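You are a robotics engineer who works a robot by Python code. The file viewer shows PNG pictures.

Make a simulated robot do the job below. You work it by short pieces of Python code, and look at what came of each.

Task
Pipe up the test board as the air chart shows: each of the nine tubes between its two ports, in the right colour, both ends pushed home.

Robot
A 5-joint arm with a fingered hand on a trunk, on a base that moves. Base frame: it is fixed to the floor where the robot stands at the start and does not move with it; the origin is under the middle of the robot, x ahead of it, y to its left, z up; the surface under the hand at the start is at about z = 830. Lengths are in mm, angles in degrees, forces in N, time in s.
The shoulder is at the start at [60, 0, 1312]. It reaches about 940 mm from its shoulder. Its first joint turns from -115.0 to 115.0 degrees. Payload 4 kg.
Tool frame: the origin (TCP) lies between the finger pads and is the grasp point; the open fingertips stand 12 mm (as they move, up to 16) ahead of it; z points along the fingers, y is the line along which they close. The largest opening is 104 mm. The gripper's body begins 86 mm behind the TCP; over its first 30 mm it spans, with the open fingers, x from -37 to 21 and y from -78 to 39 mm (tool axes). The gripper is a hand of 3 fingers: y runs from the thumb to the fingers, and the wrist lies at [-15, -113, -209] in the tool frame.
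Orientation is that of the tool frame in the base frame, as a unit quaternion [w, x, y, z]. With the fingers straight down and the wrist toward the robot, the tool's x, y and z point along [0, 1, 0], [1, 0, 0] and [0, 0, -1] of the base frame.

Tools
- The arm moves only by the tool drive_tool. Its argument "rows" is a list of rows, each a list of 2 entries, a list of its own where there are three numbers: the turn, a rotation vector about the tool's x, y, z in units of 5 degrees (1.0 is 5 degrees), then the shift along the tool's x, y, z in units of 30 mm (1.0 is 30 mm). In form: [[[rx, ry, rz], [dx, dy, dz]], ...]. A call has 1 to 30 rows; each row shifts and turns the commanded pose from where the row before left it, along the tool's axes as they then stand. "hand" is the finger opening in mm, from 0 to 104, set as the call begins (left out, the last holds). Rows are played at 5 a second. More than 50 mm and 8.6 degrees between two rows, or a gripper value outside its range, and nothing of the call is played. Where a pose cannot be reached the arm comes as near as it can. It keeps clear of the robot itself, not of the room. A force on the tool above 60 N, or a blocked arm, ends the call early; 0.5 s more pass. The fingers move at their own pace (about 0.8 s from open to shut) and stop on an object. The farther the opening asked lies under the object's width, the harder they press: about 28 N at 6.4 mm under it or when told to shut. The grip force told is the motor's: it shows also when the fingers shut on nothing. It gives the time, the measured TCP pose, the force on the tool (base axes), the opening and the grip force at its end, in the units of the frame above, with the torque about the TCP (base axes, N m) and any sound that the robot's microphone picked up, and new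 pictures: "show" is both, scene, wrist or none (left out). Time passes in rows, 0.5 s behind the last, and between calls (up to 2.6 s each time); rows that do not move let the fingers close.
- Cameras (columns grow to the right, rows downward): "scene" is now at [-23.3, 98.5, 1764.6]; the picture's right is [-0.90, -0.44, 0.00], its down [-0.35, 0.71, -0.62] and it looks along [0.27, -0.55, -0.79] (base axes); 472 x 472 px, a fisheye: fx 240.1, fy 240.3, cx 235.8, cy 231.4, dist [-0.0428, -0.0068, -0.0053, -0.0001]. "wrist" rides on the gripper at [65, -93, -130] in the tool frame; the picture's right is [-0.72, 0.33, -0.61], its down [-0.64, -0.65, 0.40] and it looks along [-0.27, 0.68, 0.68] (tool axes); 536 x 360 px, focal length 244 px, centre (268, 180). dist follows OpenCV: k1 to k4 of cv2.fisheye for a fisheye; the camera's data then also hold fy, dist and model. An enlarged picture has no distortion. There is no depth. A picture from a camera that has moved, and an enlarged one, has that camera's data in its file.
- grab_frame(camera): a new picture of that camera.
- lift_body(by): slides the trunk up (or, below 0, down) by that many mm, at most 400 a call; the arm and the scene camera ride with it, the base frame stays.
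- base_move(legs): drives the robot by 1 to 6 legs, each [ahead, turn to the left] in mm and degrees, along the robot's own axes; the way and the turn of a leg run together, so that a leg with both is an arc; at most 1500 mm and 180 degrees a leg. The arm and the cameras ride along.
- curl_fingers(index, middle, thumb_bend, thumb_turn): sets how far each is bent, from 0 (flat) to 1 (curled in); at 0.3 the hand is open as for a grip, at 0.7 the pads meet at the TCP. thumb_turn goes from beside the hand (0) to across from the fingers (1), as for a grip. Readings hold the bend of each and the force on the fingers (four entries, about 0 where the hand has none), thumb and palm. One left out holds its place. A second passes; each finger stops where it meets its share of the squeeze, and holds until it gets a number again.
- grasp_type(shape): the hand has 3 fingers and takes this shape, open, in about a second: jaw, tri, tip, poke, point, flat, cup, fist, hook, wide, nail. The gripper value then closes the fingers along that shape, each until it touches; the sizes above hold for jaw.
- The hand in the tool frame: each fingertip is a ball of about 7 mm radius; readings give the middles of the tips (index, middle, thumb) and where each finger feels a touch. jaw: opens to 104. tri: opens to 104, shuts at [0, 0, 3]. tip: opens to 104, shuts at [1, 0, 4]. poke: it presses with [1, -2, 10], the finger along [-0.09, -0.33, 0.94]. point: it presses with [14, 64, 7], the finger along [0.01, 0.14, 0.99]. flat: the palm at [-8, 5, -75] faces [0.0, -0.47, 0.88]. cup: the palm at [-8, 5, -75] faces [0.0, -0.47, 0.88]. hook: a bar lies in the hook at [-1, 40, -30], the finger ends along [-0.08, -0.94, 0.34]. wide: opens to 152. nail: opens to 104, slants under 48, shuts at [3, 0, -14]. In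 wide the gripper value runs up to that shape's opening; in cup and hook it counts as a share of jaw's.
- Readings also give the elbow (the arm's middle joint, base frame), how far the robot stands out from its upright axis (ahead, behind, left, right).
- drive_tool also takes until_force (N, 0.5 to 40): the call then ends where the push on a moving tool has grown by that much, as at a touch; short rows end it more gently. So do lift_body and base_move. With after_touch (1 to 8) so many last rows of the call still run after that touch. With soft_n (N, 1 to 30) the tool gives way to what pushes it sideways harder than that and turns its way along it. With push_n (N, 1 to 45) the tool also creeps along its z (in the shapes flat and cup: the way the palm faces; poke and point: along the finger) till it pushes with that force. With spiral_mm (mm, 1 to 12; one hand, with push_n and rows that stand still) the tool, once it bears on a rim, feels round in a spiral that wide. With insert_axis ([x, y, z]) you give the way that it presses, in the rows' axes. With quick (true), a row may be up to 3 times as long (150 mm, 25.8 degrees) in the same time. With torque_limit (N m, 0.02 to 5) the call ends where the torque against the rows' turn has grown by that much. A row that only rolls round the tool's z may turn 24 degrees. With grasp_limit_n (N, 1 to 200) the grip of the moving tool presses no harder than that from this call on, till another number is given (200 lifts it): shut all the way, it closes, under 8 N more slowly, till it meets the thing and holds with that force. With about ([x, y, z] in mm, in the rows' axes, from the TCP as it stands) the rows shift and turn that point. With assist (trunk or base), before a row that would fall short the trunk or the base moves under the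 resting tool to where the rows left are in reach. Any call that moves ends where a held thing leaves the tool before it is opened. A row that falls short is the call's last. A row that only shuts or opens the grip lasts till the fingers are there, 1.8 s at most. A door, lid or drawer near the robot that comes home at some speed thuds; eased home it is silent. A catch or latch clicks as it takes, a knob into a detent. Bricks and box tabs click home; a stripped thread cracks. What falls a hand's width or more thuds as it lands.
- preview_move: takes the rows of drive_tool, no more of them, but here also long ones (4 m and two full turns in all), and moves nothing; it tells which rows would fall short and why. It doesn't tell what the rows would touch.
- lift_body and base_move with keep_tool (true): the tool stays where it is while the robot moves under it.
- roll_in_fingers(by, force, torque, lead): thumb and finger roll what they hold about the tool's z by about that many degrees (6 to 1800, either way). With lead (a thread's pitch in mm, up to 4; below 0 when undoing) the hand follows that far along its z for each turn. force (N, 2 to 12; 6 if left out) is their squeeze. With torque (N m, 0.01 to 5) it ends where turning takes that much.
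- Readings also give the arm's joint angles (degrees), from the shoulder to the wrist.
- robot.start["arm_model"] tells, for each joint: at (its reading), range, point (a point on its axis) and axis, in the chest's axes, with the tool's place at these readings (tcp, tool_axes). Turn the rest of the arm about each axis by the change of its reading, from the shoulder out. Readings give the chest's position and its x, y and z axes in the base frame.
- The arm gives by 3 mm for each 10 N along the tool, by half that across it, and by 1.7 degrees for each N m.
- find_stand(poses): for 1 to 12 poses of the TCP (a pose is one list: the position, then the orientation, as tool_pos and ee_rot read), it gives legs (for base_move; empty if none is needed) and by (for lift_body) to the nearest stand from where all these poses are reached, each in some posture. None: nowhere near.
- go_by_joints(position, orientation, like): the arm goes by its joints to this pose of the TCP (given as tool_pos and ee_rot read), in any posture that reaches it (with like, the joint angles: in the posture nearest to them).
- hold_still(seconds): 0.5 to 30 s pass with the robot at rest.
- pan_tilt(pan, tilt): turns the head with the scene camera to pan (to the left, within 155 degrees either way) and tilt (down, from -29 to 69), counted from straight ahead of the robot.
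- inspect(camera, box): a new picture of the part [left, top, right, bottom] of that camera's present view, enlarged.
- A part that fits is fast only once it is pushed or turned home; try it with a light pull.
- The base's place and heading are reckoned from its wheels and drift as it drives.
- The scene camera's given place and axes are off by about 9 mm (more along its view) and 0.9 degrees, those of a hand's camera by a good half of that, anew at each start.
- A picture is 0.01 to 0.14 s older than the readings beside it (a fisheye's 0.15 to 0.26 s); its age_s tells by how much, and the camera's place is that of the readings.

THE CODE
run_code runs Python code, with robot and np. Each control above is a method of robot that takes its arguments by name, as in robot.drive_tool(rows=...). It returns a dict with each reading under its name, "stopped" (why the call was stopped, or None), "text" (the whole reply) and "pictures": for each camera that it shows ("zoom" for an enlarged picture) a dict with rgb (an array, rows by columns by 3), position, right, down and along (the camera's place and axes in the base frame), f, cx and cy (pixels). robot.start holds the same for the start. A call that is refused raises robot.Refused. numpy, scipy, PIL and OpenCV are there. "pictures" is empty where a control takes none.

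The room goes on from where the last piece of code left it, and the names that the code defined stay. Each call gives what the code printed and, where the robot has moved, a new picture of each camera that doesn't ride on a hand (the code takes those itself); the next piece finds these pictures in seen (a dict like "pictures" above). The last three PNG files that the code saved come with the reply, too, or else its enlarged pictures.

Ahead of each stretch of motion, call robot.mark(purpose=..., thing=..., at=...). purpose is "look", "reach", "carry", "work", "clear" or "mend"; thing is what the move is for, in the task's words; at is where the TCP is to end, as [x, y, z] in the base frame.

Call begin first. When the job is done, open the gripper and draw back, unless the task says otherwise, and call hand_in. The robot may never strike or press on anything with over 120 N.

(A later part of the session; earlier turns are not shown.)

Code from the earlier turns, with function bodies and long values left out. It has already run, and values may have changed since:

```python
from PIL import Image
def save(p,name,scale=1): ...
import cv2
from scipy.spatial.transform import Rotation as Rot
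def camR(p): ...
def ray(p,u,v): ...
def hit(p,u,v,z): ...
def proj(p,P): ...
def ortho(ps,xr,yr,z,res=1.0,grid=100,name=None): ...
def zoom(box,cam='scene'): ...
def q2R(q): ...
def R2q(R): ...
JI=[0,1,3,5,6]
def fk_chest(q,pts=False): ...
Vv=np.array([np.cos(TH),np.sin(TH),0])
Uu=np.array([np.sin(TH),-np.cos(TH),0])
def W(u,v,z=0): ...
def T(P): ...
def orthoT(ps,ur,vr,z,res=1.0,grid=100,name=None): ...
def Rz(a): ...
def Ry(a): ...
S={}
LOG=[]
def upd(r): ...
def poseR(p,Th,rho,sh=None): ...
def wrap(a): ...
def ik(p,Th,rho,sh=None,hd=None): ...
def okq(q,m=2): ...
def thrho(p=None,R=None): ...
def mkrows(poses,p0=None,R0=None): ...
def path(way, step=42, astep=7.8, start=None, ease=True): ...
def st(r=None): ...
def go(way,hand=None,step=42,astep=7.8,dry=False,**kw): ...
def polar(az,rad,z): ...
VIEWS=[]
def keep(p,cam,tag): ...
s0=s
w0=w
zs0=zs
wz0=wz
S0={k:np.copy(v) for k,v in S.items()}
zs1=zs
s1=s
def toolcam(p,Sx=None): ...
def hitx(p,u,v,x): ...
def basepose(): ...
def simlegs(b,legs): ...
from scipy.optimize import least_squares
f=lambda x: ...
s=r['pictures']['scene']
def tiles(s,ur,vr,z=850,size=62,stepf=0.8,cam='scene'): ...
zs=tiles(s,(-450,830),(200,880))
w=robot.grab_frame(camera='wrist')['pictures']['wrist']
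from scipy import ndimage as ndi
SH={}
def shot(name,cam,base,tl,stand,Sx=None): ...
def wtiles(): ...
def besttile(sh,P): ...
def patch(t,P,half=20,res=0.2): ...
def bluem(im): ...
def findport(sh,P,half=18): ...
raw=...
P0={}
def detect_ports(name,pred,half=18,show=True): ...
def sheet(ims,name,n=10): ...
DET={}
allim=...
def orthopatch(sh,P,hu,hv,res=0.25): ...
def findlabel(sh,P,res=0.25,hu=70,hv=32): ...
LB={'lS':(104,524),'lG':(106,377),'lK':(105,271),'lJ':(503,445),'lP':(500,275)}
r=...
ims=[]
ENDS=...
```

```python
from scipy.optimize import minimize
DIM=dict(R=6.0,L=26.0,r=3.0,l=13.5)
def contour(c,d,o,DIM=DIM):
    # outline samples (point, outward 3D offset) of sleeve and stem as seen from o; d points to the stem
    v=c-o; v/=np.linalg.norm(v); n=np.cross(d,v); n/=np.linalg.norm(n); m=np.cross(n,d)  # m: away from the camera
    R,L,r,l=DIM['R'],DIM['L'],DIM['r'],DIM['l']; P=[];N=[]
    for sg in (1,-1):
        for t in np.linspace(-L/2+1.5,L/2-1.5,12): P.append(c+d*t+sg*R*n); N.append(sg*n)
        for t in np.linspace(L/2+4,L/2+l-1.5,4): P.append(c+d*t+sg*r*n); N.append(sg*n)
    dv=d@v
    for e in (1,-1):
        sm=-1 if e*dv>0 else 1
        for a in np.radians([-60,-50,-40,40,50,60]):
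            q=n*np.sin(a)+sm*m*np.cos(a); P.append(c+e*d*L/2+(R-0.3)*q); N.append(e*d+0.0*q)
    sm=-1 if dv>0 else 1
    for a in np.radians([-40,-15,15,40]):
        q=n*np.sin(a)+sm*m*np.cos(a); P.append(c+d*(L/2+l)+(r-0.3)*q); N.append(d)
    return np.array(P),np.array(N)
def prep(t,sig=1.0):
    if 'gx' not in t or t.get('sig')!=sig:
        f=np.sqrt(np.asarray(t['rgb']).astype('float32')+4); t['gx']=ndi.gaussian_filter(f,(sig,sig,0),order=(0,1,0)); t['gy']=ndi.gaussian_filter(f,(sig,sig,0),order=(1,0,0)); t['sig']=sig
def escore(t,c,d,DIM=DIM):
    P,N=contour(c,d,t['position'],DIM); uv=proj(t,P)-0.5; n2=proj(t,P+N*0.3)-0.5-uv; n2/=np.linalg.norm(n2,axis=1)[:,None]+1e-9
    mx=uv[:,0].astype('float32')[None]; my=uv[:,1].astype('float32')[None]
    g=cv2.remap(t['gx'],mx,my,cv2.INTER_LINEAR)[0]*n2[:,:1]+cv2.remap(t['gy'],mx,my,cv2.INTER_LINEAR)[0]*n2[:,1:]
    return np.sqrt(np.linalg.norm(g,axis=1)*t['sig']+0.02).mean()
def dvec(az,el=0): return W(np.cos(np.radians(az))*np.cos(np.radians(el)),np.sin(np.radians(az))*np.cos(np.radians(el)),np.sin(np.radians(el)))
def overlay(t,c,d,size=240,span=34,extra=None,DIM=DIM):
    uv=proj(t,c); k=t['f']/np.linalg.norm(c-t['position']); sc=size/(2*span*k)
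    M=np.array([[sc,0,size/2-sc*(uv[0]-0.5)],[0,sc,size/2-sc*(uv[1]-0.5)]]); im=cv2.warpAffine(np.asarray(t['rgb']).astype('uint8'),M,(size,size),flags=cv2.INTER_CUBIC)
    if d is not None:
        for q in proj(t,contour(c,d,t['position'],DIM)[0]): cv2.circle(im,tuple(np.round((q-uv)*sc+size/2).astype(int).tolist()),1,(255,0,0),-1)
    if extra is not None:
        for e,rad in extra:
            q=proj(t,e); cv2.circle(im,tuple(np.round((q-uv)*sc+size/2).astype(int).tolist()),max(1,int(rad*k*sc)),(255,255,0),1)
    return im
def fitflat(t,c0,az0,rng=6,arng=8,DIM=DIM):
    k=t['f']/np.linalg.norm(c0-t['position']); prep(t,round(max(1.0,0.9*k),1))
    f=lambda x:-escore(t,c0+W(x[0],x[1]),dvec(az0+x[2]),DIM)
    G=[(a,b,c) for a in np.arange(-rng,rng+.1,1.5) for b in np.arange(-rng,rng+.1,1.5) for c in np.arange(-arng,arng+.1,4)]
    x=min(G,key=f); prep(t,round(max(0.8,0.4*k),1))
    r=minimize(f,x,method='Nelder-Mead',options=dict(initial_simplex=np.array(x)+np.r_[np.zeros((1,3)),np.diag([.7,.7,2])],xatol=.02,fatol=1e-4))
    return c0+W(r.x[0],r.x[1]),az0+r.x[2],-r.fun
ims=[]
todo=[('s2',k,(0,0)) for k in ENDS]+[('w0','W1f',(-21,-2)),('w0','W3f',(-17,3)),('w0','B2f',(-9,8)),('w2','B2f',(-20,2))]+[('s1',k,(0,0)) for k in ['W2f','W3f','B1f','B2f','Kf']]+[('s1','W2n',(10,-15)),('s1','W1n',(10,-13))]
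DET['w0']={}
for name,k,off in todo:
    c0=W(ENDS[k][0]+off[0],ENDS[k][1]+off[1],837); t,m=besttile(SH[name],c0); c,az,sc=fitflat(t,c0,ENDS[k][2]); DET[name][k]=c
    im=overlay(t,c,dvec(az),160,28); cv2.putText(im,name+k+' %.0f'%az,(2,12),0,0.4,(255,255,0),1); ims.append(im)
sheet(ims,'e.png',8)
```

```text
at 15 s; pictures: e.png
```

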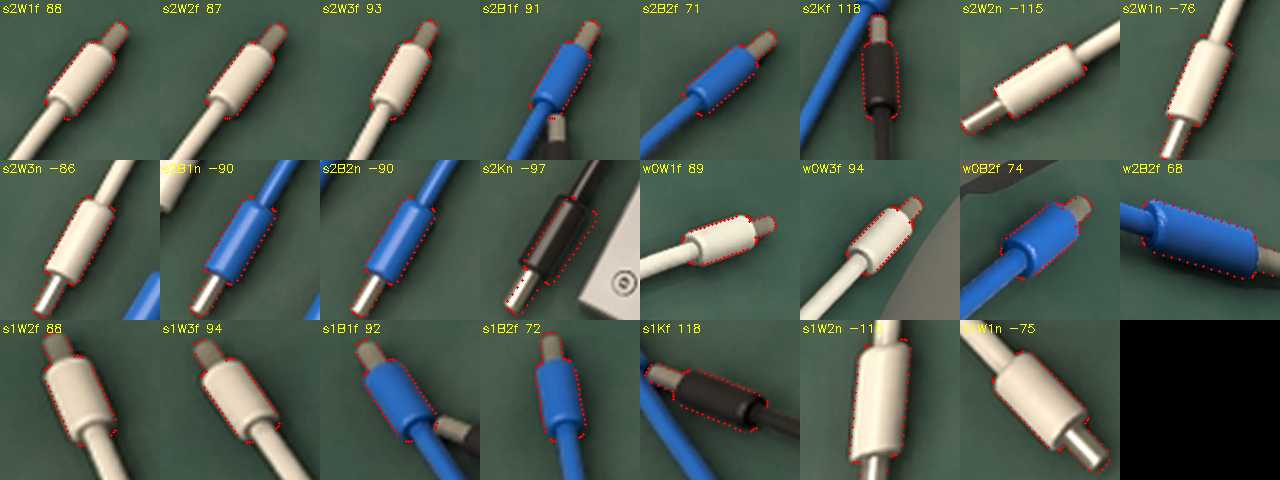

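```python
DET['s2'].pop('Kn',None)
CAL=dict(scene=np.zeros(6),wrist=np.zeros(6)); STAND={0:dict(c=np.zeros(3),x=np.zeros(3)),1:dict(c=np.r_[S['robot x, y, heading'][:2],0],x=np.zeros(3))}
ZG={}
for k in ['1A','2A','3A','4A','1B','2B','3B','4B']: ZG[k]='valve'
for k in ['GB','GO','KB','KO']: ZG[k]='lcyl'
for k in ['JO','JB','PO','PB']: ZG[k]='rcyl'
for k in LB: ZG[k+'0']=ZG[k+'1']='board'
for k in ENDS: ZG[k]='slv'
ZG['P']='P'; ZG['SUPPLY']='SUPPLY'
ZV=dict(valve=905.,lcyl=888.,rcyl=900.,board=850.,slv=850.,P=885.,SUPPLY=905.)
LM={}; EXTRA=[]; WGT={('w2','B2f'):0.2}
def o2w(P,k,x=None):
    x=STAND[k]['x'] if x is None else x; c=STAND[k]['c']; return (np.asarray(P)-c)@Rz(x[2]).T+c+np.array([x[0],x[1],0])
def w2o(P,k,x=None):
    x=STAND[k]['x'] if x is None else x; c=STAND[k]['c']; return (np.asarray(P)-c-np.array([x[0],x[1],0]))@Rz(x[2])+c
def orth(R): U_,_,V_=np.linalg.svd(R); return U_@V_
def corr(sh,x=None):
    x=CAL[sh['cam']] if x is None else x; R=orth(camR(sh['base']))
    return sh['base']['position']+R@x[:3], R@Rot.from_rotvec(np.radians(x[3:])).as_matrix(), R
def BA(verbose=True):
    obs=[]
    for n,d in DET.items():
        sh=SH[n]; R=orth(camR(sh['base']))
        for k,Q in d.items():
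            if isinstance(Q,tuple): r=Q[1]
            else: r=R.T@(Q-sh['base']['position']); r=r/np.linalg.norm(r); 
            obs.append((n,k,r))
            if k not in LM: LM[k]=o2w(Q,sh['stand'])
    keys=sorted(set(o[1] for o in obs)); zk=sorted(ZV); sk=[k for k in STAND if k!=0]; ki={k:i for i,k in enumerate(keys)}
    x0=np.r_[CAL['scene'],CAL['wrist'],[ZV[k] for k in zk],np.ravel([STAND[k]['x'] for k in sk]),np.ravel([LM[k][:2] for k in keys])]
    byshot={n:(np.array([ki[o[1]] for o in obs if o[0]==n]),np.array([o[2] for o in obs if o[0]==n]),np.array([WGT.get((n,o[1]),1) for o in obs if o[0]==n])) for n in DET if DET[n]}
    zi=np.array([zk.index(ZG[k]) for k in keys]); shs=list(byshot)
    x0=np.r_[x0,np.zeros(3*len(shs))]
    def unpack(x):
        i=12; z=x[i:i+len(zk)]; i+=len(zk); stx={0:np.zeros(3)}
        for k in sk: stx[k]=x[i:i+3]; i+=3
        L=np.c_[x[i:i+2*len(keys)].reshape(-1,2),z[zi]]; i+=2*len(keys)
        return dict(scene=x[:6],wrist=x[6:12]),z,stx,L,x[i:].reshape(-1,3)
    def res(x,ret=False):
        cal,z,stx,L,e=unpack(x); out=[]; info={}
        for j,n in enumerate(shs):
            idx,r,wg=byshot[n]; sh=SH[n]; o,R,_=corr(sh,cal[sh['cam']]+np.r_[0,0,0,e[j]]); c=(w2o(L[idx],sh['stand'],stx[sh['stand']])-o)@R; D=np.linalg.norm(c,axis=1)
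            d=(c/D[:,None]-r)*D[:,None]; info[n]=np.linalg.norm(d,axis=1); out.append((d*wg[:,None]/0.25).ravel())
        out+=[cal['scene']/[4,4,8,.55,.55,.55],cal['wrist']/[2.5,2.5,4.5,.3,.3,.3],e.ravel()/0.05]+[stx[k]/[30,30,3] for k in sk]
        Ld={k:L[ki[k]] for k in keys}; Zd=dict(zip(zk,z))
        for f in EXTRA: out.append(np.atleast_1d(f(cal,Zd,stx,Ld)))
        return info if ret else np.concatenate(out)
    r=least_squares(res,x0,loss='soft_l1',f_scale=2); cal,z,stx,L,e=unpack(r.x)
    CAL.update(cal); ZV.update(dict(zip(zk,z)))
    for k in sk: STAND[k]['x']=stx[k]
    for k in keys: LM[k]=L[ki[k]]
    if verbose:
        sd=np.sqrt(np.diag(np.linalg.pinv(r.jac.T@r.jac)))
        print('scene',CAL['scene'].round(2),sd[:6].round(2)); print('wrist',CAL['wrist'].round(2),sd[6:12].round(2)); print({k:round(v,1) for k,v in ZV.items()},sd[12:12+len(zk)].round(1))
        print({k:STAND[k]['x'].round(2).tolist() for k in sk}); print({n:(round(float(np.sqrt((v**2).mean())),2),round(float(v.max()),2)) for n,v in res(r.x,True).items()})
BA()
for k in raw: print(k,T(LM[k]).round(1),T(w2o(LM[k],1)).round(1))
```

```text
scene [-11.82   0.88 -14.18  -0.12  -0.02  -0.17] [1.39 2.65 2.92 0.07 0.13 0.18]
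wrist [ 0.75  2.71  0.47 -0.05 -0.19 -0.21] [2.09 2.21 4.28 0.19 0.19 0.15]
{'valve': np.float64(909.4), 'lcyl': np.float64(893.2), 'rcyl': np.float64(901.3), 'board': np.float64(851.3), 'slv': np.float64(847.3), 'P': np.float64(885.9), 'SUPPLY': np.float64(901.7)} [4.8 4.7 5.  4.8 4.8 5.  4.7]
{1: [13.88, -9.47, 1.0]}
{'s2': (0.17, 0.49), 's1': (0.3, 1.31), 'w2': (0.12, 0.38), 'w0': (0.12, 0.17)}
SUPPLY [117.4 554.6 901.7] [123.7 542.9 901.7]
P [224.1 466.9 885.9] [228.8 453.4 885.9]
1A [257.7 473.4 909.4] [262.5 459.2 909.4]
2A [293.3 473.7 909.4] [298.1 458.9 909.4]
3A [329.  474.1 909.4] [333.8 458.7 909.4]
4A [364.5 474.5 909.4] [369.3 458.5 909.4]
1B [258.5 402.1 909.4] [262.  388.  909.4]
2B [294.1 402.5 909.4] [297.6 387.7 909.4]
3B [329.7 402.9 909.4] [333.3 387.5 909.4]
4B [365.3 403.3 909.4] [368.8 387.2 909.4]
GB [ 54.7 415.  893.2] [ 58.6 404.4 893.2]
GO [139.6 416.  893.2] [143.4 403.9 893.2]
KB [ 55.9 312.4 893.2] [ 57.9 301.8 893.2]
KO [141.2 313.6 893.2] [143.3 301.5 893.2]
JO [453.1 503.  901.3] [458.4 485.4 901.3]
JB [537.3 503.2 901.3] [542.6 484.1 901.3]
PO [450.8 325.8 901.3] [453.  308.3 901.3]
PB [535.7 326.8 901.3] [537.9 307.8 901.3]
at 15 s; pictures: none, as the robot has not moved
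```

```python
def fix(sh):
    # the shot with its cameras put right by the calibration (odometry frame of its stand)
    o,Rc,R=corr(sh); D=Rc@R.T; out=dict(sh); tl=[]
    for t in [sh['base']]+sh['tiles']:
        q={k:v for k,v in t.items() if k not in('gx','gy','sig')}; q['position']=o; Rt=D@orth(camR(t)); q['right'],q['down'],q['along']=Rt.T; tl.append(q)
    out['base']=tl[0]; out['tiles']=tl[1:]; return out
CUR=1
def port(k): return w2o(LM[k],CUR)
f2=fix(SH['s2'])
im=orthoT(f2['tiles'],(-60,60),(220,330),ZV['slv'],0.15,grid=10,name='o.png')
def solve_pick(c,d,psi,branch,mirror=False,g=np.array([1,0,3.5]),sh=None,dyaw=0):
    d=Rz(dyaw)@d; best=None
    for th0,rh0 in ([(140,-30),(140,30)] if branch==1 else [(220,-150),(220,150)]):
        def f(x):
            R=poseR(x[2:],x[0],x[1],sh)[0]; return np.r_[R[:,1]@d*100,(R[2,1]-np.sin(np.radians(psi)))*100,x[2:]+R@g-c]
        r=least_squares(f,np.r_[th0,rh0,c]); x=r.x; R=poseR(x[2:],x[0],x[1],sh)[0]; sv=R.T@d
        if r.cost<1e-3 and R[2,2]<0 and (sv[0]>0)==mirror and (x[0]<180)==(branch==1): best=(x[2:],x[0],wrap(x[1]),sv)
    return best
c=W(-20,262,ZV['slv'])
for psi in (0,5,10):
    p,th,rh,sv=solve_pick(c,dvec(-92),psi,2); print(psi,round(th,1),round(rh,1),'phi',np.degrees(np.arcsin(sv[2])).round(1),ik(p,th,rh))
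```

```text
0 220.4 152.2 phi 17.6 [-96.13910193  87.21030383  50.20993359  83.00464376 152.20943994]
5 225.8 152.3 phi 19.5 [-96.14989459  94.51146315  36.620761    94.64401439 152.33839498]
10 231.0 152.7 phi 21.2 None
at 15 s; pictures: o.png
```

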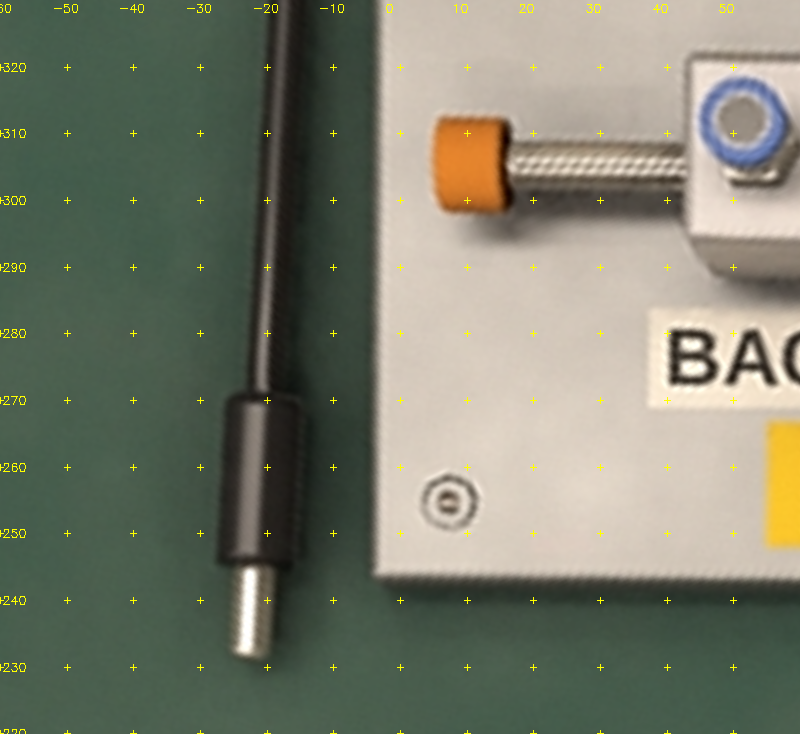

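```python
c=W(-21,258,ZV['slv']); d=dvec(-92)
p,th,rh,sv=solve_pick(c,d,3,2,dyaw=-4); print(T(p),th,rh,np.degrees(np.arcsin(sv[2])),ik(p,th,rh))
way=[(W(150,400,1010),180,75),(W(10,285,960),th-6,rh-12),(p+W(-3,0,45),th,rh)]
Z=go(way,dry=True)
robot.mark(purpose='reach',thing='black tube',at=[float(a) for a in p])
r=upd(robot.grasp_type(shape='tip')); print(S['fingertips'],S['bend'])
r=go(way,hand=30); print(S['fingertips'],S['bend'])
def wshot(name):
    w=robot.grab_frame(camera='wrist')['pictures']['wrist']; return shot(name,'wrist',w,wtiles(),CUR)
def sshot(name,ur=(-450,830),vr=(200,880),size=62):
    s=robot.grab_frame(camera='scene')['pictures']['scene']; return shot(name,'scene',s,tiles(s,ur,vr,size=size),CUR)
sh=wshot('w3'); save(sh['base'],'w.png',2)
```

```text
[-21.20186667 257.90090745 850.96467535] 222.08587217787297 158.77637447120486 14.061712863504829 [-97.17147319  89.0035173   46.92307382  86.15928106 158.77637447]
20 rows; q end [-97.3  81.8  53.8  86.5 158.8]
every row is in reach
fingertips at the last pose, as now bent (base frame): [[236.0, -110.0, 891.0], [222.0, -102.0, 896.0], [258.0, -61.0, 891.0]]
[[  0.5  58.    2.2]
 [ -9.1  -4.1 -42.9]
 [  0.  -58.9   2.2]] [0.32 0.9  0.3  0.97]
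t 21.1 uvz [-25.5 257.9 895. ] Th 222.2 rho 158.6 off -0.07 F [-0.6 -0.7  0.3] gap 28.3 grip 0.2 sh [ 425.   69. 1312.] hd 60.0 q [-97.2  82.   53.5  86.7 158.7] None
  err [-1.3 -0.  -1. ] 0.31 deg
[[  0.2  21.5   4. ]
 [ -9.7  -4.3 -47.2]
 [ -0.1 -22.5   2.7]] [0.58 0.93 0.59 1.  ]
at 21 s; pictures: scene, w.png
```

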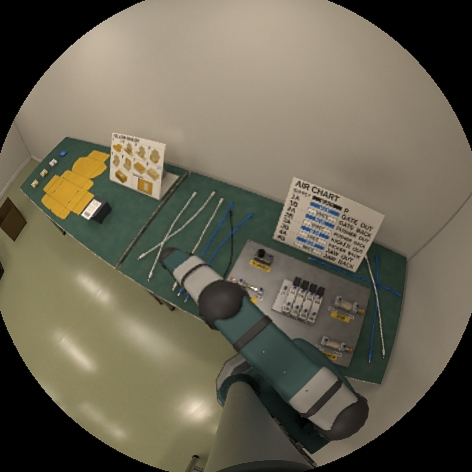

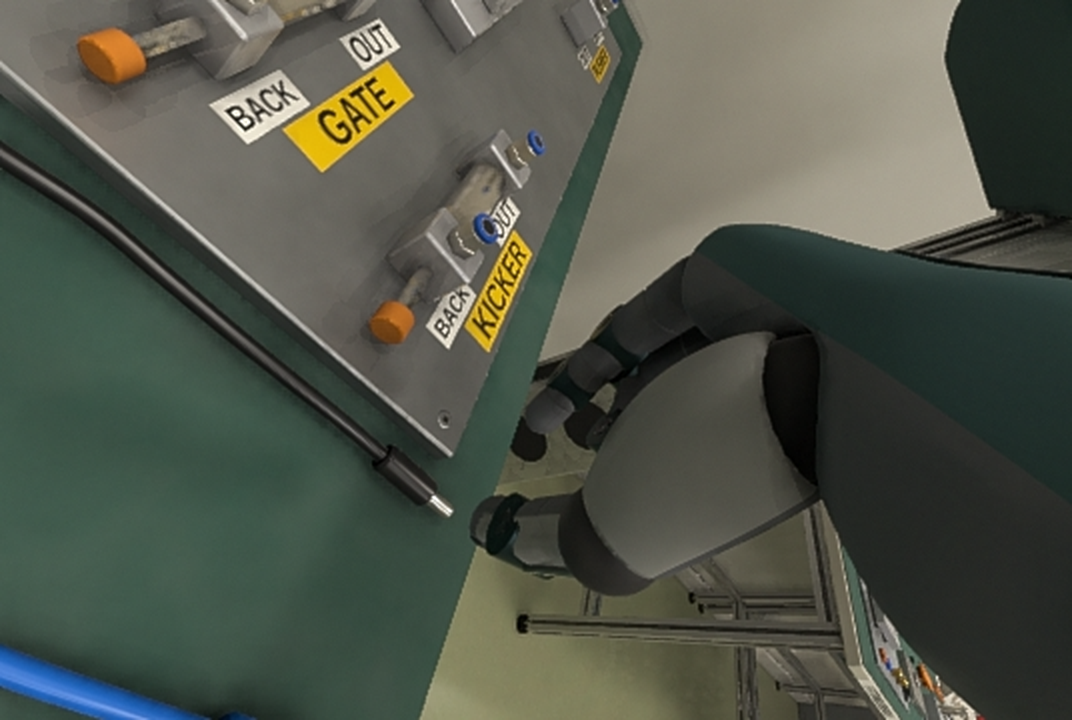

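```python
def ray_of(name,Q):
    o,Rc,R=corr(SH[name]); r=Rc.T@(Q-o); return (None,r/np.linalg.norm(r))
def observe(name,ports=(),labels=(),half=14,png='d.png'):
    sh=fix(SH[name]); k_=sh['stand']; DET.setdefault(name,{}); ims=[]; msg={}
    for k in ports:
        P=w2o(LM[k],k_); r=findport(sh,P,half)
        if r is None or not 3.5<r[1]<5: continue
        DET[name][k]=ray_of(name,r[0]); msg[k]=(T(r[0])-T(P))[:2].round(1).tolist()
        im=cv2.resize(r[2],(120,120)); cv2.putText(im,k+' %.1f'%r[1],(2,12),0,0.4,(255,255,0),1); ims.append(im)
    for k in labels:
        P=w2o((LM[k+'0']+LM[k+'1'])/2,k_); r=findlabel(sh,P)
        if r is None or abs(r[1][0]-88.5)>3 or abs(r[1][1]-18.7)>1.5 or r[1][2]<0.93: msg[k]=None if r is None else np.round(r[1],2).tolist(); continue
        for e in (0,1): DET[name][k+str(e)]=ray_of(name,r[0][e])
        msg[k]=(T((r[0][0]+r[0][1])/2)-T(P))[:2].round(1).tolist(); ims.append(cv2.resize(r[2],(120,120)))
    print(name,msg)
    if png: sheet(ims,png)
observe('w3',['KB','KO'],['lG','lK'])
BA()
def fitview(name,c0,az,rng=4,arng=4,size=300):
    sh=fix(SH[name]); t,m=besttile(sh,c0); c,a,sc=fitflat(t,c0,az,rng,arng); print(name,T(c).round(1),round(a,1),round(sc,2),'margin',round(m)); return c,a,overlay(t,c,dvec(a),size)
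c3,a3,i3=fitview('w3',W(-22,258,ZV['slv']),-92)
sh=fix(SH['s2']); t,m=besttile(sh,c3); i2=overlay(t,c3,dvec(a3),300)
sheet([i3,i2],'e.png',2)
_=orthoT(fix(SH['w3'])['tiles'],(-60,60),(220,330),ZV['board'],0.15,grid=10,name='o.png')
```

```text
w3 {'lG': [-16.8, 6.4], 'lK': [-17.4, 8.9]}
scene [-11.05  -4.14 -17.85  -0.11  -0.15  -0.26] [0.92 1.9  2.71 0.07 0.07 0.09]
wrist [ 0.44  0.83  6.67  0.26 -0.02 -0.31] [1.96 1.26 1.84 0.12 0.13 0.08]
{'valve': np.float64(902.6), 'lcyl': np.float64(886.3), 'rcyl': np.float64(894.3), 'board': np.float64(843.7), 'slv': np.float64(840.8), 'P': np.float64(878.8), 'SUPPLY': np.float64(895.2)} [2.9 2.9 2.8 2.9 3.  2.9 2.8]
{1: [13.1, -16.04, 1.01]}
{'s2': (0.17, 0.51), 's1': (0.31, 1.4), 'w2': (0.24, 0.74), 'w0': (0.13, 0.17), 'w3': (0.11, 0.15)}
w3 [-21.8 260.3 840.8] -92.3 0.76 margin 99
at 21 s; pictures: d.png, e.png, o.png
```

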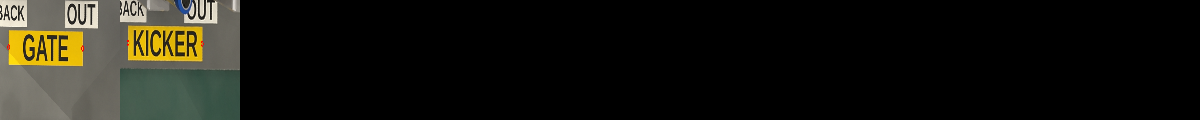

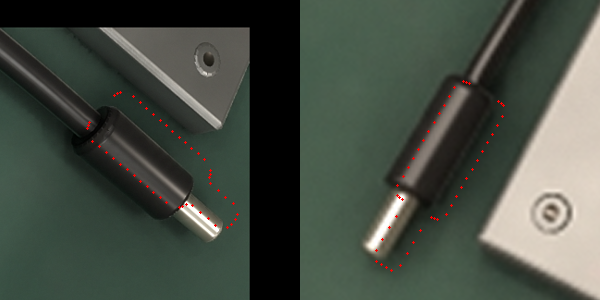

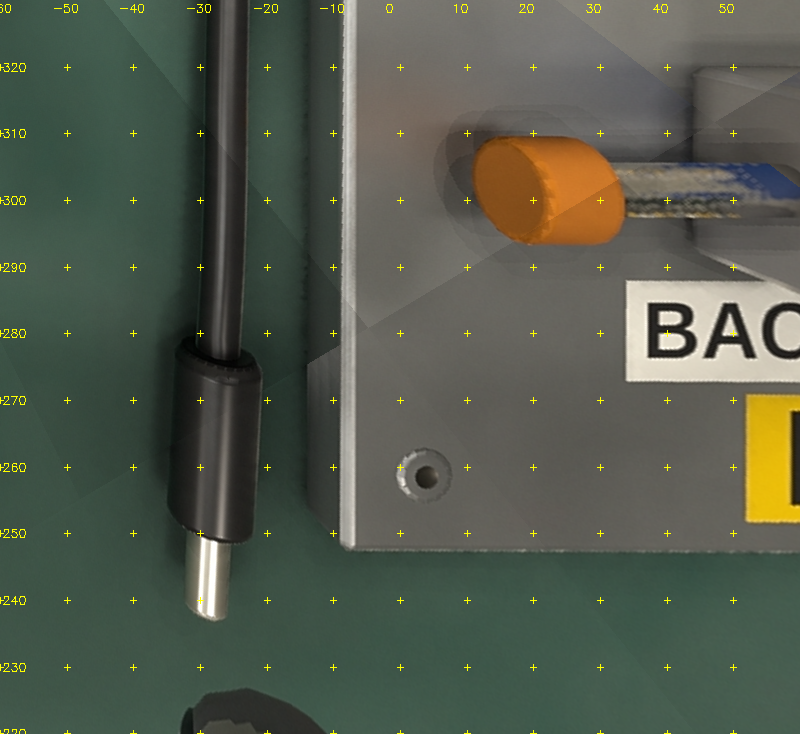

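```python
observe('w3',['KB','KO'],['lG','lK'],png=None)
c3,a3,i3=fitview('w3',W(-26.5,261,ZV['slv']),-92,1.5,0)
c2,a2,i2=fitview('s2',W(-26,260.5,ZV['slv']),-92,0,0)
DET['w3']['Kn']=ray_of('w3',c3); DET['s2']['Kn']=ray_of('s2',c2); LM['Kn']=o2w(c3,1); ZG['Kn']='slv'
BA()
def tipsW(Sx=None):
    Sx=S if Sx is None else Sx; return Sx['p']+Sx['fingertips']@Sx['R'].T
def showtips(name,size=400,span=45):
    sh=fix(SH[name]); tp=tipsW(sh['S']); c=(tp[0]+tp[2])/2; t,m=besttile(sh,c); return overlay(t,c,None,size,span,extra=[(q,7) for q in tp])
sheet([i3,i2],'e.png',2)
def wzoom(name,P,half=45):
    b=SH[name]['base']; uv=proj(b,P); k=b['f']/((P-b['position'])@b['along'])*half; H,Wd=b['rgb'].shape[:2]
    box=[max(0,uv[0]-k),max(0,uv[1]-k),min(Wd,uv[0]+k),min(H,uv[1]+k)]; SH[name]['tiles'].append(zoom(box,SH[name]['cam']))
wzoom('w3',S['p'],42)
sheet([showtips('w3',500),showtips('s2',500,60),showtips('w2',500),showtips('s0',500,90)],'f.png',2)
```

```text
w3 {'KB': [3.6, -1.4], 'KO': [5.0, -1.7], 'lG': [-0.2, -0.1], 'lK': [-0.3, 0.1]}
w3 [-27.  263.2 840.8] -91.2 0.84 margin 119
s2 [-24.7 261.3 840.8] -93.4 0.94 margin 115
scene [-11.85  -5.15 -17.21  -0.18  -0.13  -0.35] [0.89 1.91 2.71 0.06 0.07 0.09]
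wrist [ 0.72  0.88  7.72  0.27 -0.18 -0.37] [1.97 1.25 1.82 0.12 0.11 0.08]
{'valve': np.float64(902.3), 'lcyl': np.float64(887.9), 'rcyl': np.float64(894.3), 'board': np.float64(843.1), 'slv': np.float64(838.7), 'P': np.float64(878.3), 'SUPPLY': np.float64(894.5)} [2.9 2.9 2.8 2.8 3.  2.8 2.9]
{1: [13.55, -15.75, 0.97]}
{'s2': (0.2, 0.5), 's1': (0.3, 1.23), 'w2': (0.3, 0.93), 'w0': (0.19, 0.26), 'w3': (0.2, 0.28)}
at 21 s; pictures: e.png, f.png
```

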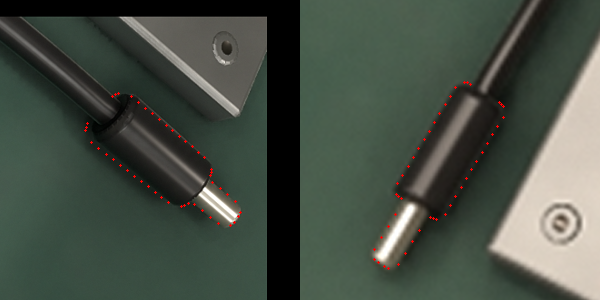

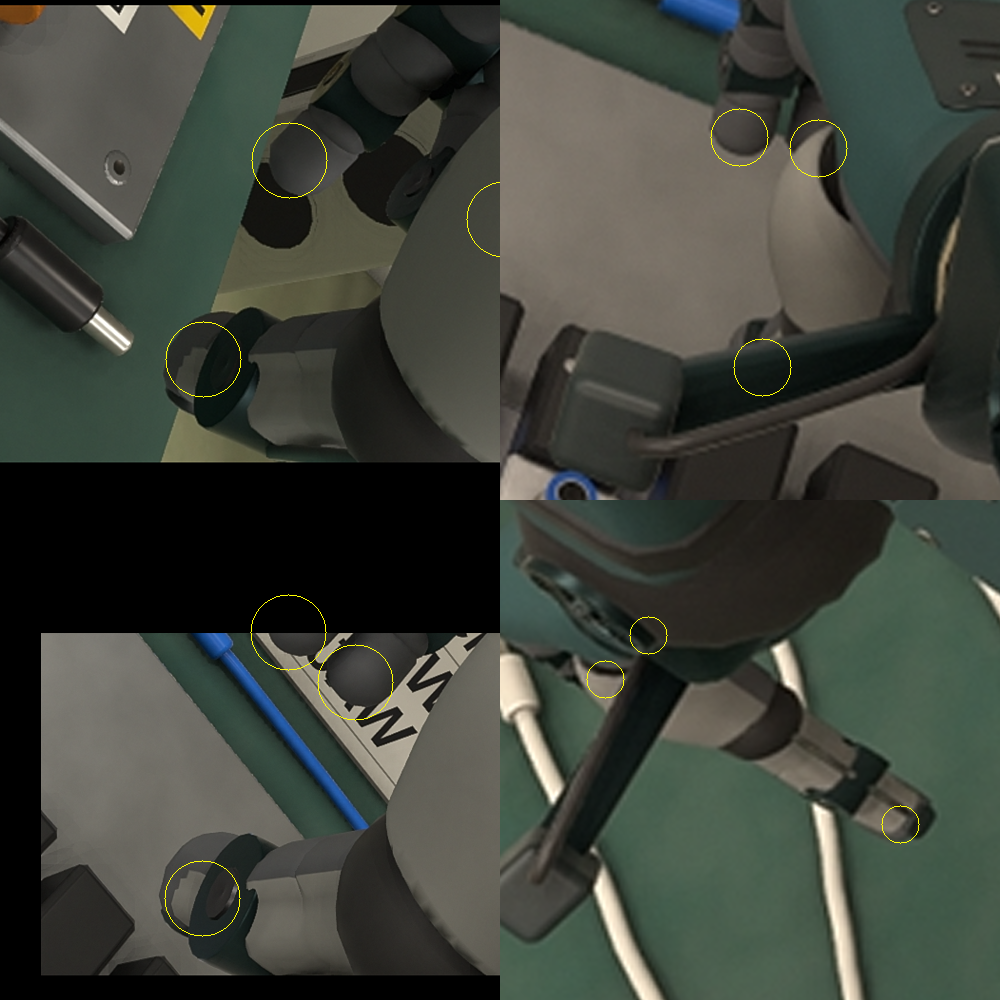

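```python
c=W(-26.5,262.5,839); d=dvec(-92)
p,th,rh,sv=solve_pick(c,d,3,2,dyaw=3,g=np.array([0.3,-0.3,3.4])); print(T(p),th,rh,np.degrees(np.arcsin(sv[2])),ik(p,th,rh))
PK=(p,th,rh)
r=go([(p+W(0,0,22),th,rh)],step=15)
r=go([(p+W(0,0,4),th,rh)],step=2,until_force=2.0); print(r['text']); print(T(tipsW()).round(1))
sh=wshot('w4'); wzoom('w4',S['p'],42); save(sh['tiles'][-1],'w.png',2)
```

```text
[-26.38866816 263.49511135 842.27678591] 224.9118635660367 148.07129159648883 21.956297194098283 [-95.97924066  97.46498949  31.64767517  95.79919891 148.0712916 ]
t 22.5 uvz [-25.6 263.2 862.9] Th 224.9 rho 148.3 off 0.15 F [-0.7  0.1 -0.8] gap 28.3 grip 0.0 sh [ 425.   69. 1312.] hd 60.0 q [-95.6  91.9  39.3  93.6 148.2] None
  err [ 0.8 -0.3 -1.4] 0.35 deg
clock: 24.9
tool_pos: [251.6, -84.9, 850.9]
ee_rot: [-0.013, 0.96, -0.205, -0.191]
wrist_force: [-0.2, -0.8, 1.4]
ft_torque: [-0.03, -0.02, 0.01]
finger_gap: 28.3
grip_force: 0.1
shape: tip
bend: [0.58, 0.93, 0.59, 1.0]
finger forces: [1.2, 0.0, 0.0, 0.0, 0.1, 0.0]
fingertips: [[0.2, 21.5, 4.0], [-9.7, -4.3, -47.2], [-0.1, -22.5, 2.7]]
touch: [[2.8, 24.2, 11.9], -, -]
joint angles: [-95.7, 95.3, 0.0, 34.6, 0.0, 95.1, 148.4]
elbow: [138.1, -191.6, 1243.1]
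joints allow a turn about the tool's z of: [0.0, 0.0]
trunk travel left (down, up): [-825.0, 165.0]
robot x, y, heading: [-146.8, -366.5, -54.3]
stands out: [286.0, 286.0, 686.0, 326.0]
chest position: [-147.1, -366.9, 1311.4]
chest axes: [[0.5865, -0.81, 0.0], [0.81, 0.5865, -0.0001], [0.0001, 0.0001, 1.0]]
head pan, tilt: [55.0, 58.1]
stopped in row 10: the force on the tool changed by as much as was asked; the commanded pose now lies on the row's line, as far along as the tool got
t 24.9 uvz [-26.2 264.2 850.9] Th 224.9 rho 148.2 off 0.02 F [-0.2 -0.8  1.4] gap 28.3 grip 0.1 sh [ 425.   69. 1312.] hd 60.0 q [-95.7  95.3  34.6  95.1 148.4] stopped in row 10: the force on the tool changed by as much as was asked; the commanded pose now lies on the row's line, as far along as the tool got
  err [0.2 0.8 4.6] 0.22 deg
clock: 24.9
tool_pos: [251.6, -84.9, 850.9]
ee_rot: [-0.013, 0.96, -0.205, -0.191]
wrist_force: [-0.2, -0.8, 1.4]
ft_torque: [-0.03, -0.02, 0.01]
finger_gap: 28.3
grip_force: 0.1
shape: tip
bend: [0.58, 0.93, 0.59, 1.0]
finger forces: [1.2, 0.0, 0.0, 0.0, 0.1, 0.0]
fingertips: [[0.2, 21.5, 4.0], [-9.7, -4.3, -47.2], [-0.1, -22.5, 2.7]]
touch: [[2.8, 24.2, 11.9], -, -]
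joint angles: [-95.7, 95.3, 0.0, 34.6, 0.0, 95.1, 148.4]
elbow: [138.1, -191.6, 1243.1]
joints allow a turn about the tool's z of: [0.0, 0.0]
trunk travel left (down, up): [-825.0, 165.0]
robot x, y, heading: [-146.8, -366.5, -54.3]
stands out: [286.0, 286.0, 686.0, 326.0]
chest position: [-147.1, -366.9, 1311.4]
chest axes: [[0.5865, -0.81, 0.0], [0.81, 0.5865, -0.0001], [0.0001, 0.0001, 1.0]]
head pan, tilt: [55.0, 58.1]
stopped in row 10: the force on the tool changed by as much as was asked; the commanded pose now lies on the row's line, as far along as the tool got
[[ -4.5 263.2 848.3]
 [-33.1 272.7 898. ]
 [-48.5 262.8 847.2]]
at 25 s; pictures: scene, w.png
```

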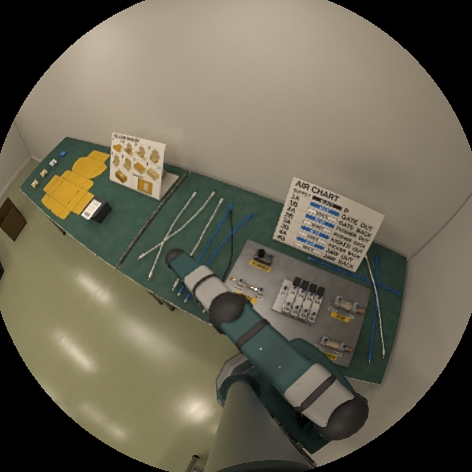

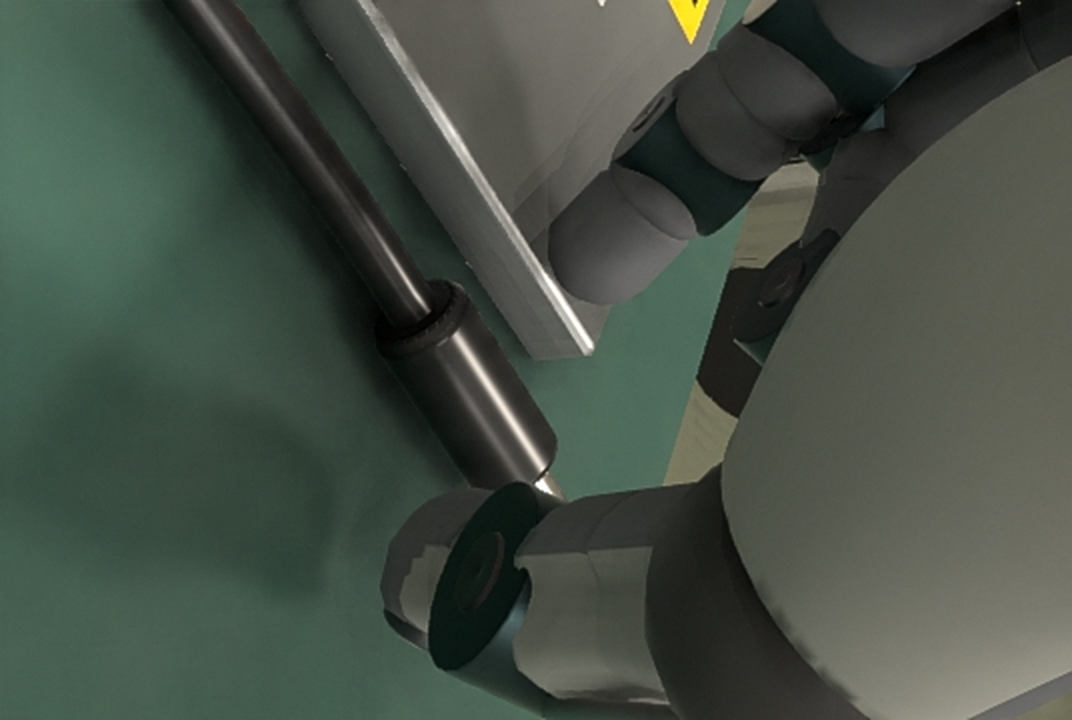

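```python
print('contact',T(S['p']+S['R']@np.array([2.8,24.2,11.9])))
EXTRA.append(lambda cal,Z,stx,L:(Z['board']-840.7)/0.5)
BA(False)
observe('w4',['KB','KO'],['lG','lK'],png=None)
c4,a4,i4=fitview('w4',W(-26.5,262,ZV['slv']),-92,1.5,0)
DET['w4']['Kn']=ray_of('w4',c4)
BA()
c4,a4,i4=fitview('w4',W(-26.5,262,ZV['slv']),-92,1.5,0)
sheet([i4,showtips('w4',300)],'e.png',2)
_=orthoT(fix(SH['w4'])['tiles'],(-60,30),(230,300),ZV['board'],0.1,grid=10,name='o.png')
```

```text
contact [ -1.32593487 262.75178949 840.12129164]
w4 {'KB': [4.7, -1.7], 'lG': [2.7, -0.1], 'lK': [91.0, 19.0, 0.71]}
w4 [-27.8 261.2 836.5] -92.7 0.95 margin 162
scene [-12.06  -3.29 -13.34  -0.17  -0.18  -0.46] [0.9  1.06 1.35 0.06 0.06 0.08]
wrist [-1.21  1.3   9.98  0.28 -0.27 -0.44] [0.7  0.59 0.52 0.11 0.11 0.07]
{'valve': np.float64(899.8), 'lcyl': np.float64(885.6), 'rcyl': np.float64(891.9), 'board': np.float64(840.8), 'slv': np.float64(835.7), 'P': np.float64(875.9), 'SUPPLY': np.float64(891.9)} [0.9 0.7 0.5 0.6 1.1 0.6 0.7]
{1: [14.33, -15.63, 0.98]}
{'s2': (0.22, 0.53), 's1': (0.31, 1.2), 'w2': (0.34, 1.04), 'w0': (0.22, 0.29), 'w3': (0.31, 0.51), 'w4': (0.93, 1.72)}
w4 [-27.2 261.6 835.7] -92.9 0.95 margin 160
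at 25 s; pictures: e.png, o.png
```

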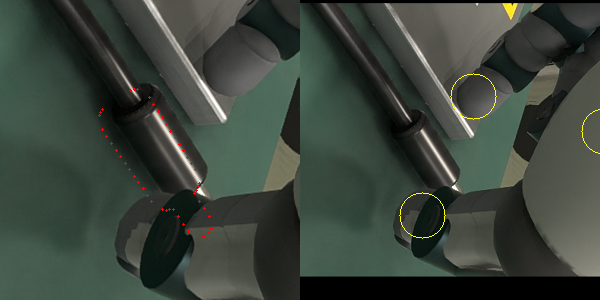

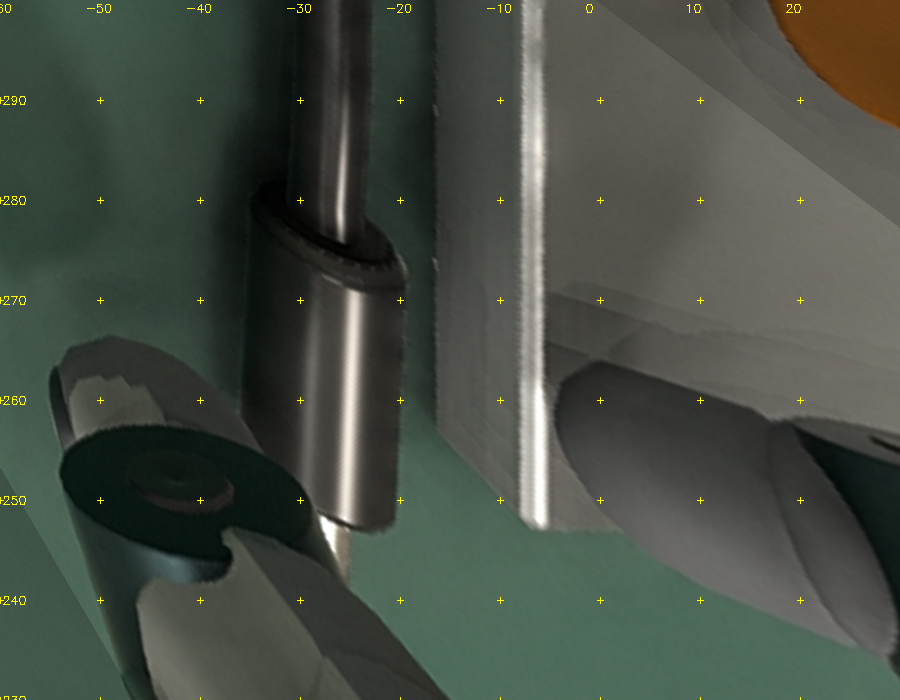

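```python
def prep(t,sig=1.0):
    if 'gx' not in t or t.get('sig')!=sig:
        f=np.asarray(t['rgb']).astype('float32'); I=f.mean(-1); fs=ndi.gaussian_filter(f,(0.6,0.6,0)); Is=fs.mean(-1)+10
        f=np.stack([np.sqrt(I+4)*0.6,np.clip((fs[...,1]-fs[...,0])/Is,-0.05,0.3)*16,np.clip((fs[...,2]-fs[...,1])/Is,-0.1,0.5)*10],-1).astype('float32')
        t['gx']=ndi.gaussian_filter(f,(sig,sig,0),order=(0,1,0)); t['gy']=ndi.gaussian_filter(f,(sig,sig,0),order=(1,0,0)); t['sig']=sig
DET['w4'].pop('Kn'); ims=[]
EXTRA.append(lambda cal,Z,stx,L:(Z['board']-Z['slv']-4)/0.7)
for it in range(2):
    BA(False); ims=[]
    for n in ['s2','w3','w4']:
        c_,a_,i_=fitview(n,W(-24.5,262,ZV['slv']),-92,1.5,0); DET[n]['Kn']=ray_of(n,c_); ims.append(i_)
BA(); sheet(ims,'e.png',3); print(T(port('Kn')))
for n in ['w3','w4','w2']:
    b=SH[n]['base']; print(n,toolcam(b,SH[n]['S'])['position'].round(2),toolcam(b,SH[n]['S'])['along'].round(4))
```

```text
s2 [-25.3 261.5 836.6] -93.1 0.85 margin 114
w3 [-25.4 262.3 836.6] -92.5 0.88 margin 123
w4 [-24.6 261.3 836.6] -92.8 0.76 margin 168
s2 [-25.3 261.4 836.9] -93.2 0.85 margin 114
w3 [-25.7 262.7 836.9] -92.6 0.87 margin 121
w4 [-25.  261.8 836.9] -92.8 0.76 margin 168
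scene [-11.86  -2.58 -12.76  -0.15  -0.18  -0.38] [0.89 1.05 1.34 0.06 0.06 0.07]
wrist [-1.93  1.4   9.53  0.26 -0.14 -0.39] [0.68 0.57 0.5  0.11 0.1  0.07]
{'valve': np.float64(900.0), 'lcyl': np.float64(885.7), 'rcyl': np.float64(891.9), 'board': np.float64(840.9), 'slv': np.float64(836.9), 'P': np.float64(876.1), 'SUPPLY': np.float64(892.2)} [0.9 0.7 0.5 0.6 1.1 0.6 0.7]
{1: [14.11, -15.39, 1.01]}
{'s2': (0.2, 0.48), 's1': (0.3, 1.24), 'w2': (0.24, 0.74), 'w0': (0.18, 0.23), 'w3': (0.2, 0.33), 'w4': (0.22, 0.32)}
[-25.16355619 262.08965676 836.92679271]
w3 [  63.8   -92.49 -130.92] [-0.2712  0.6824  0.6789]
w4 [  63.39  -94.02 -132.29] [-0.2689  0.6842  0.678 ]
w2 [  65.62  -91.63 -131.52] [-0.2686  0.6832  0.6791]
at 25 s; pictures: e.png
```

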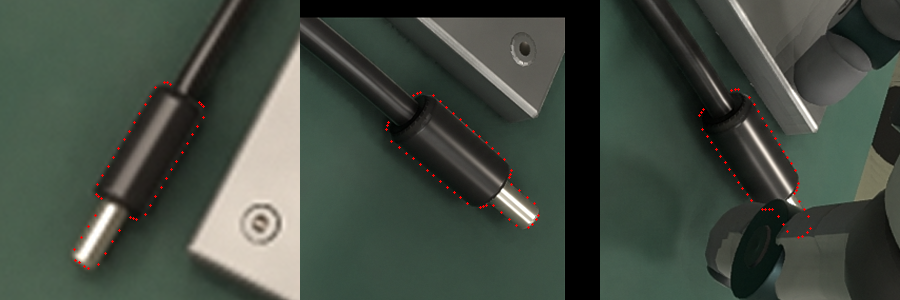

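```python
MNT=[]
def addmount(b,Sx):
    t=toolcam(b,Sx); MNT.append((t['position'],orth(camR(t))))
for n in ['w0','w2','w3','w4']: addmount(SH[n]['base'],SH[n]['S'])
addmount(VIEWS[-1],VIEWS[-1]['S'])
def mount(): return np.mean([m[0] for m in MNT],0),orth(np.mean([m[1] for m in MNT],0))
def tcp_from_cam(b):
    o,Rm=mount(); R=orth(camR(b))@Rm.T; return b['position']-R@o,R
def fkW(Sx):
    p,R=fk_chest(Sx['joint angles'][JI]); C=orth(Sx['chest axes'].T); return Sx['chest position']+C@p,C@R
print(mount()[0])
for n in ['w0','w2','w3','w4']:
    Sx=SH[n]['S']; p1,R1=tcp_from_cam(SH[n]['base']); p2,R2=fkW(Sx)
    print(n,T(Sx['p']).round(1),T(p1).round(1),T(p2).round(1),np.degrees(Rot.from_matrix(R1.T@Sx['R']).as_rotvec()).round(2))
print('cmd w3: -24.2 257.9 896.0 ; w4: -26.4 263.5')
```

```text
[  64.11965797  -92.68613364 -131.74366731]
w0 [-263.2  529.5 1019.4] [-263.1  529.1 1019.8] [-262.5  529.3 1019. ] [ 0.01 -0.01 -0.05]
w2 [ 303.9  491.5 1021.4] [ 302.   492.1 1021.1] [ 303.6  491.7 1020.4] [-0.03 -0.01  0.09]
w3 [-25.5 257.9 895. ] [-25.5 257.1 894.3] [-24.4 257.  894.9] [-0.03  0.02 -0.1 ]
w4 [-26.2 264.2 850.9] [-27.3 263.9 851.6] [-25.8 264.1 850.9] [ 0.09 -0.08 -0.01]
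cmd w3: -24.2 257.9 896.0 ; w4: -26.4 263.5
at 25 s; pictures: none, as the robot has not moved
```

```python
p,th,rh=PK
q0=S['p'].copy()
r=go([(q0+W(-1,-0.3,1),th,rh),(q0+W(-3.5,-0.5,-1.5),th,rh),(q0+W(-6.3,-0.7,-5),th,rh)],hand=19,step=2.5); print(S['finger forces'],T(tipsW()).round(1))
r=go([(q0+W(-6.8,-0.7,-12),th,rh)],step=1.2,until_force=2.0); print(S['finger forces'],T(tipsW()).round(1),r.get('touch'))
sh=wshot('w5'); wzoom('w5',S['p'],42); save(sh['tiles'][-1],'w.png',2)
```

```text
t 26.3 uvz [-31.1 261.9 847.6] Th 225.2 rho 147.7 off 0.04 F [0.5 0.  0. ] gap 19.2 grip 0.1 sh [ 425.   69. 1312.] hd 60.0 q [-96.   98.5  28.7  97.9 147.7] None
  err [ 1.3 -1.7  1.7] 0.50 deg
[0. 0. 0. 0. 0. 0.] [[-15.  260.6 845.1]
 [-38.2 270.7 894.6]
 [-48.5 259.9 844.2]]
clock: 27.7
tool_pos: [253.2, -78.4, 845.1]
ee_rot: [-0.012, 0.961, -0.198, -0.193]
wrist_force: [0.6, 0.9, 0.2]
ft_torque: [0.02, 0.0, 0.02]
finger_gap: 19.5
grip_force: 0.1
shape: tip
bend: [0.62, 0.93, 0.63, 1.0]
finger forces: [0.1, 0.0, 0.0, 0.1, 0.1, 0.0]
fingertips: [[-0.4, 17.0, 3.9], [-9.7, -4.3, -47.2], [-0.5, -17.6, 2.8]]
joint angles: [-96.1, 100.0, 0.0, 26.0, 0.0, 99.1, 147.7]
elbow: [127.9, -200.3, 1215.3]
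joints allow a turn about the tool's z of: [0.0, 0.0]
trunk travel left (down, up): [-825.0, 165.0]
robot x, y, heading: [-146.8, -366.5, -54.3]
stands out: [286.0, 286.0, 691.0, 326.0]
chest position: [-147.0, -366.7, 1311.5]
chest axes: [[0.5865, -0.81, 0.0], [0.81, 0.5865, -0.0003], [0.0002, 0.0002, 1.0]]
head pan, tilt: [55.0, 58.1]
stopped in row 4: the force on the tool changed by as much as was asked; the commanded pose now lies on the row's line, as far along as the tool got
t 27.7 uvz [-32.7 263.  845.1] Th 225.0 rho 147.8 off -0.10 F [0.6 0.9 0.2] gap 19.5 grip 0.1 sh [ 425.   69. 1312.] hd 60.0 q [-96.1 100.   26.   99.1 147.7] stopped in row 4: the force on the tool changed by as much as was asked; the commanded pose now lies on the row's line, as far along as the tool got
  err [ 0.2 -0.5  6.2] 0.35 deg
[0.1 0.  0.  0.1 0.1 0. ] [[-15.5 261.7 842.5]
 [-39.8 271.6 892.2]
 [-50.1 261.  841.8]] None
at 28 s; pictures: scene, w.png
```

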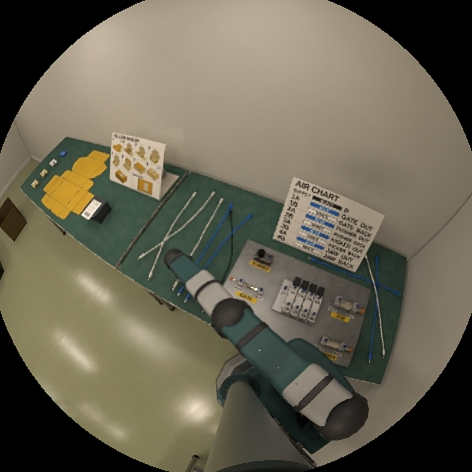

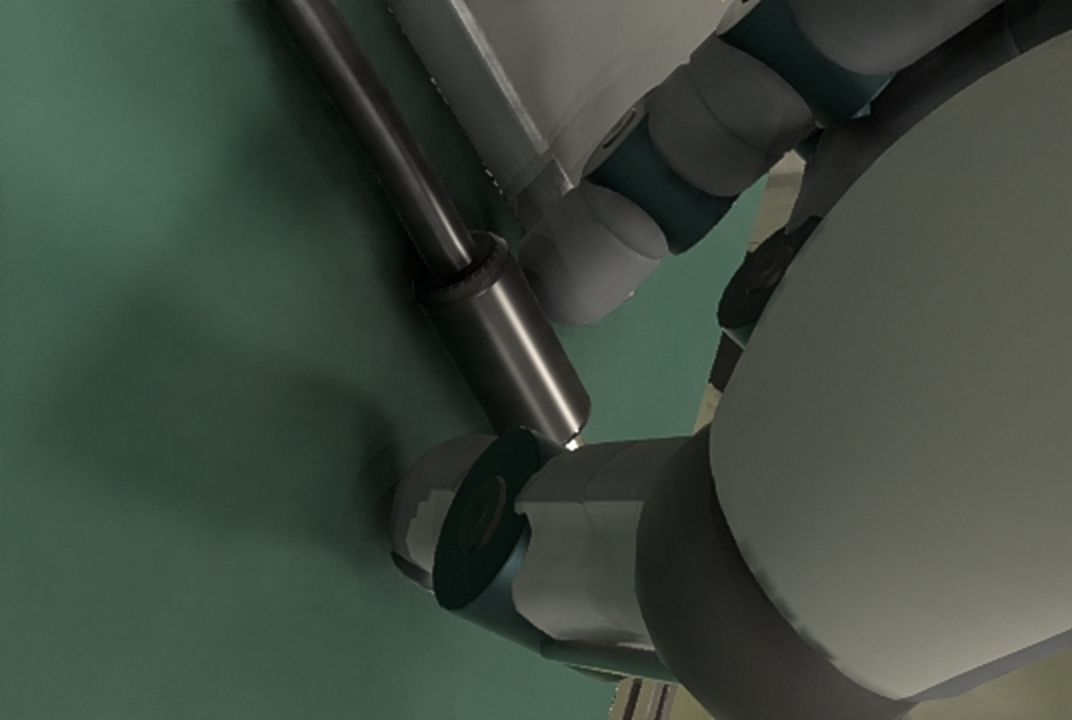

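```python
r=go([(S['p']+W(-1.5,0,-2),th,rh),(S['p']+W(-2,0,-7),th,rh)],step=1.2,until_force=3.0); print(S['finger forces'],T(tipsW()).round(1),r.get('touch'))
```

```text
clock: 29.3
tool_pos: [253.5, -76.1, 845.1]
ee_rot: [-0.015, 0.961, -0.2, -0.19]
wrist_force: [0.7, 0.2, 0.4]
ft_torque: [0.02, 0.0, 0.01]
finger_gap: 19.9
grip_force: 0.1
shape: tip
bend: [0.62, 0.93, 0.63, 1.0]
finger forces: [0.2, 0.1, 0.1, 0.0, 1.1, 0.0]
fingertips: [[-0.4, 17.0, 3.9], [-9.7, -4.3, -47.2], [0.9, -17.0, 2.8]]
touch: [-, -, [3.3, -19.6, 11.5]]
joint angles: [-96.2, 100.4, 0.0, 25.2, 0.0, 99.1, 148.0]
elbow: [131.1, -198.1, 1214.7]
joints allow a turn about the tool's z of: [0.0, 0.0]
trunk travel left (down, up): [-825.0, 165.0]
robot x, y, heading: [-146.8, -366.5, -54.3]
stands out: [286.0, 286.0, 692.0, 326.0]
chest position: [-147.1, -366.8, 1311.4]
chest axes: [[0.5865, -0.81, 0.0], [0.81, 0.5865, -0.0002], [0.0002, 0.0001, 1.0]]
head pan, tilt: [55.0, 58.1]
stopped in row 6: the force on the tool changed by as much as was asked; the commanded pose now lies on the row's line, as far along as the tool got
t 29.3 uvz [-35.  262.4 845.1] Th 224.6 rho 148.2 off 0.11 F [0.7 0.2 0.4] gap 19.9 grip 0.1 sh [ 425.   69. 1312.] hd 60.0 q [-96.2 100.4  25.2  99.1 148. ] stopped in row 6: the force on the tool changed by as much as was asked; the commanded pose now lies on the row's line, as far along as the tool got
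  err [-0.2 -0.7  7. ] 0.35 deg
[0.2 0.1 0.1 0.  1.1 0. ] [[-17.8 260.9 842.4]
 [-41.7 270.7 892.3]
 [-51.8 261.8 841.4]] [None, None, [3.3, -19.6, 11.5]]
at 29 s; pictures: scene
```

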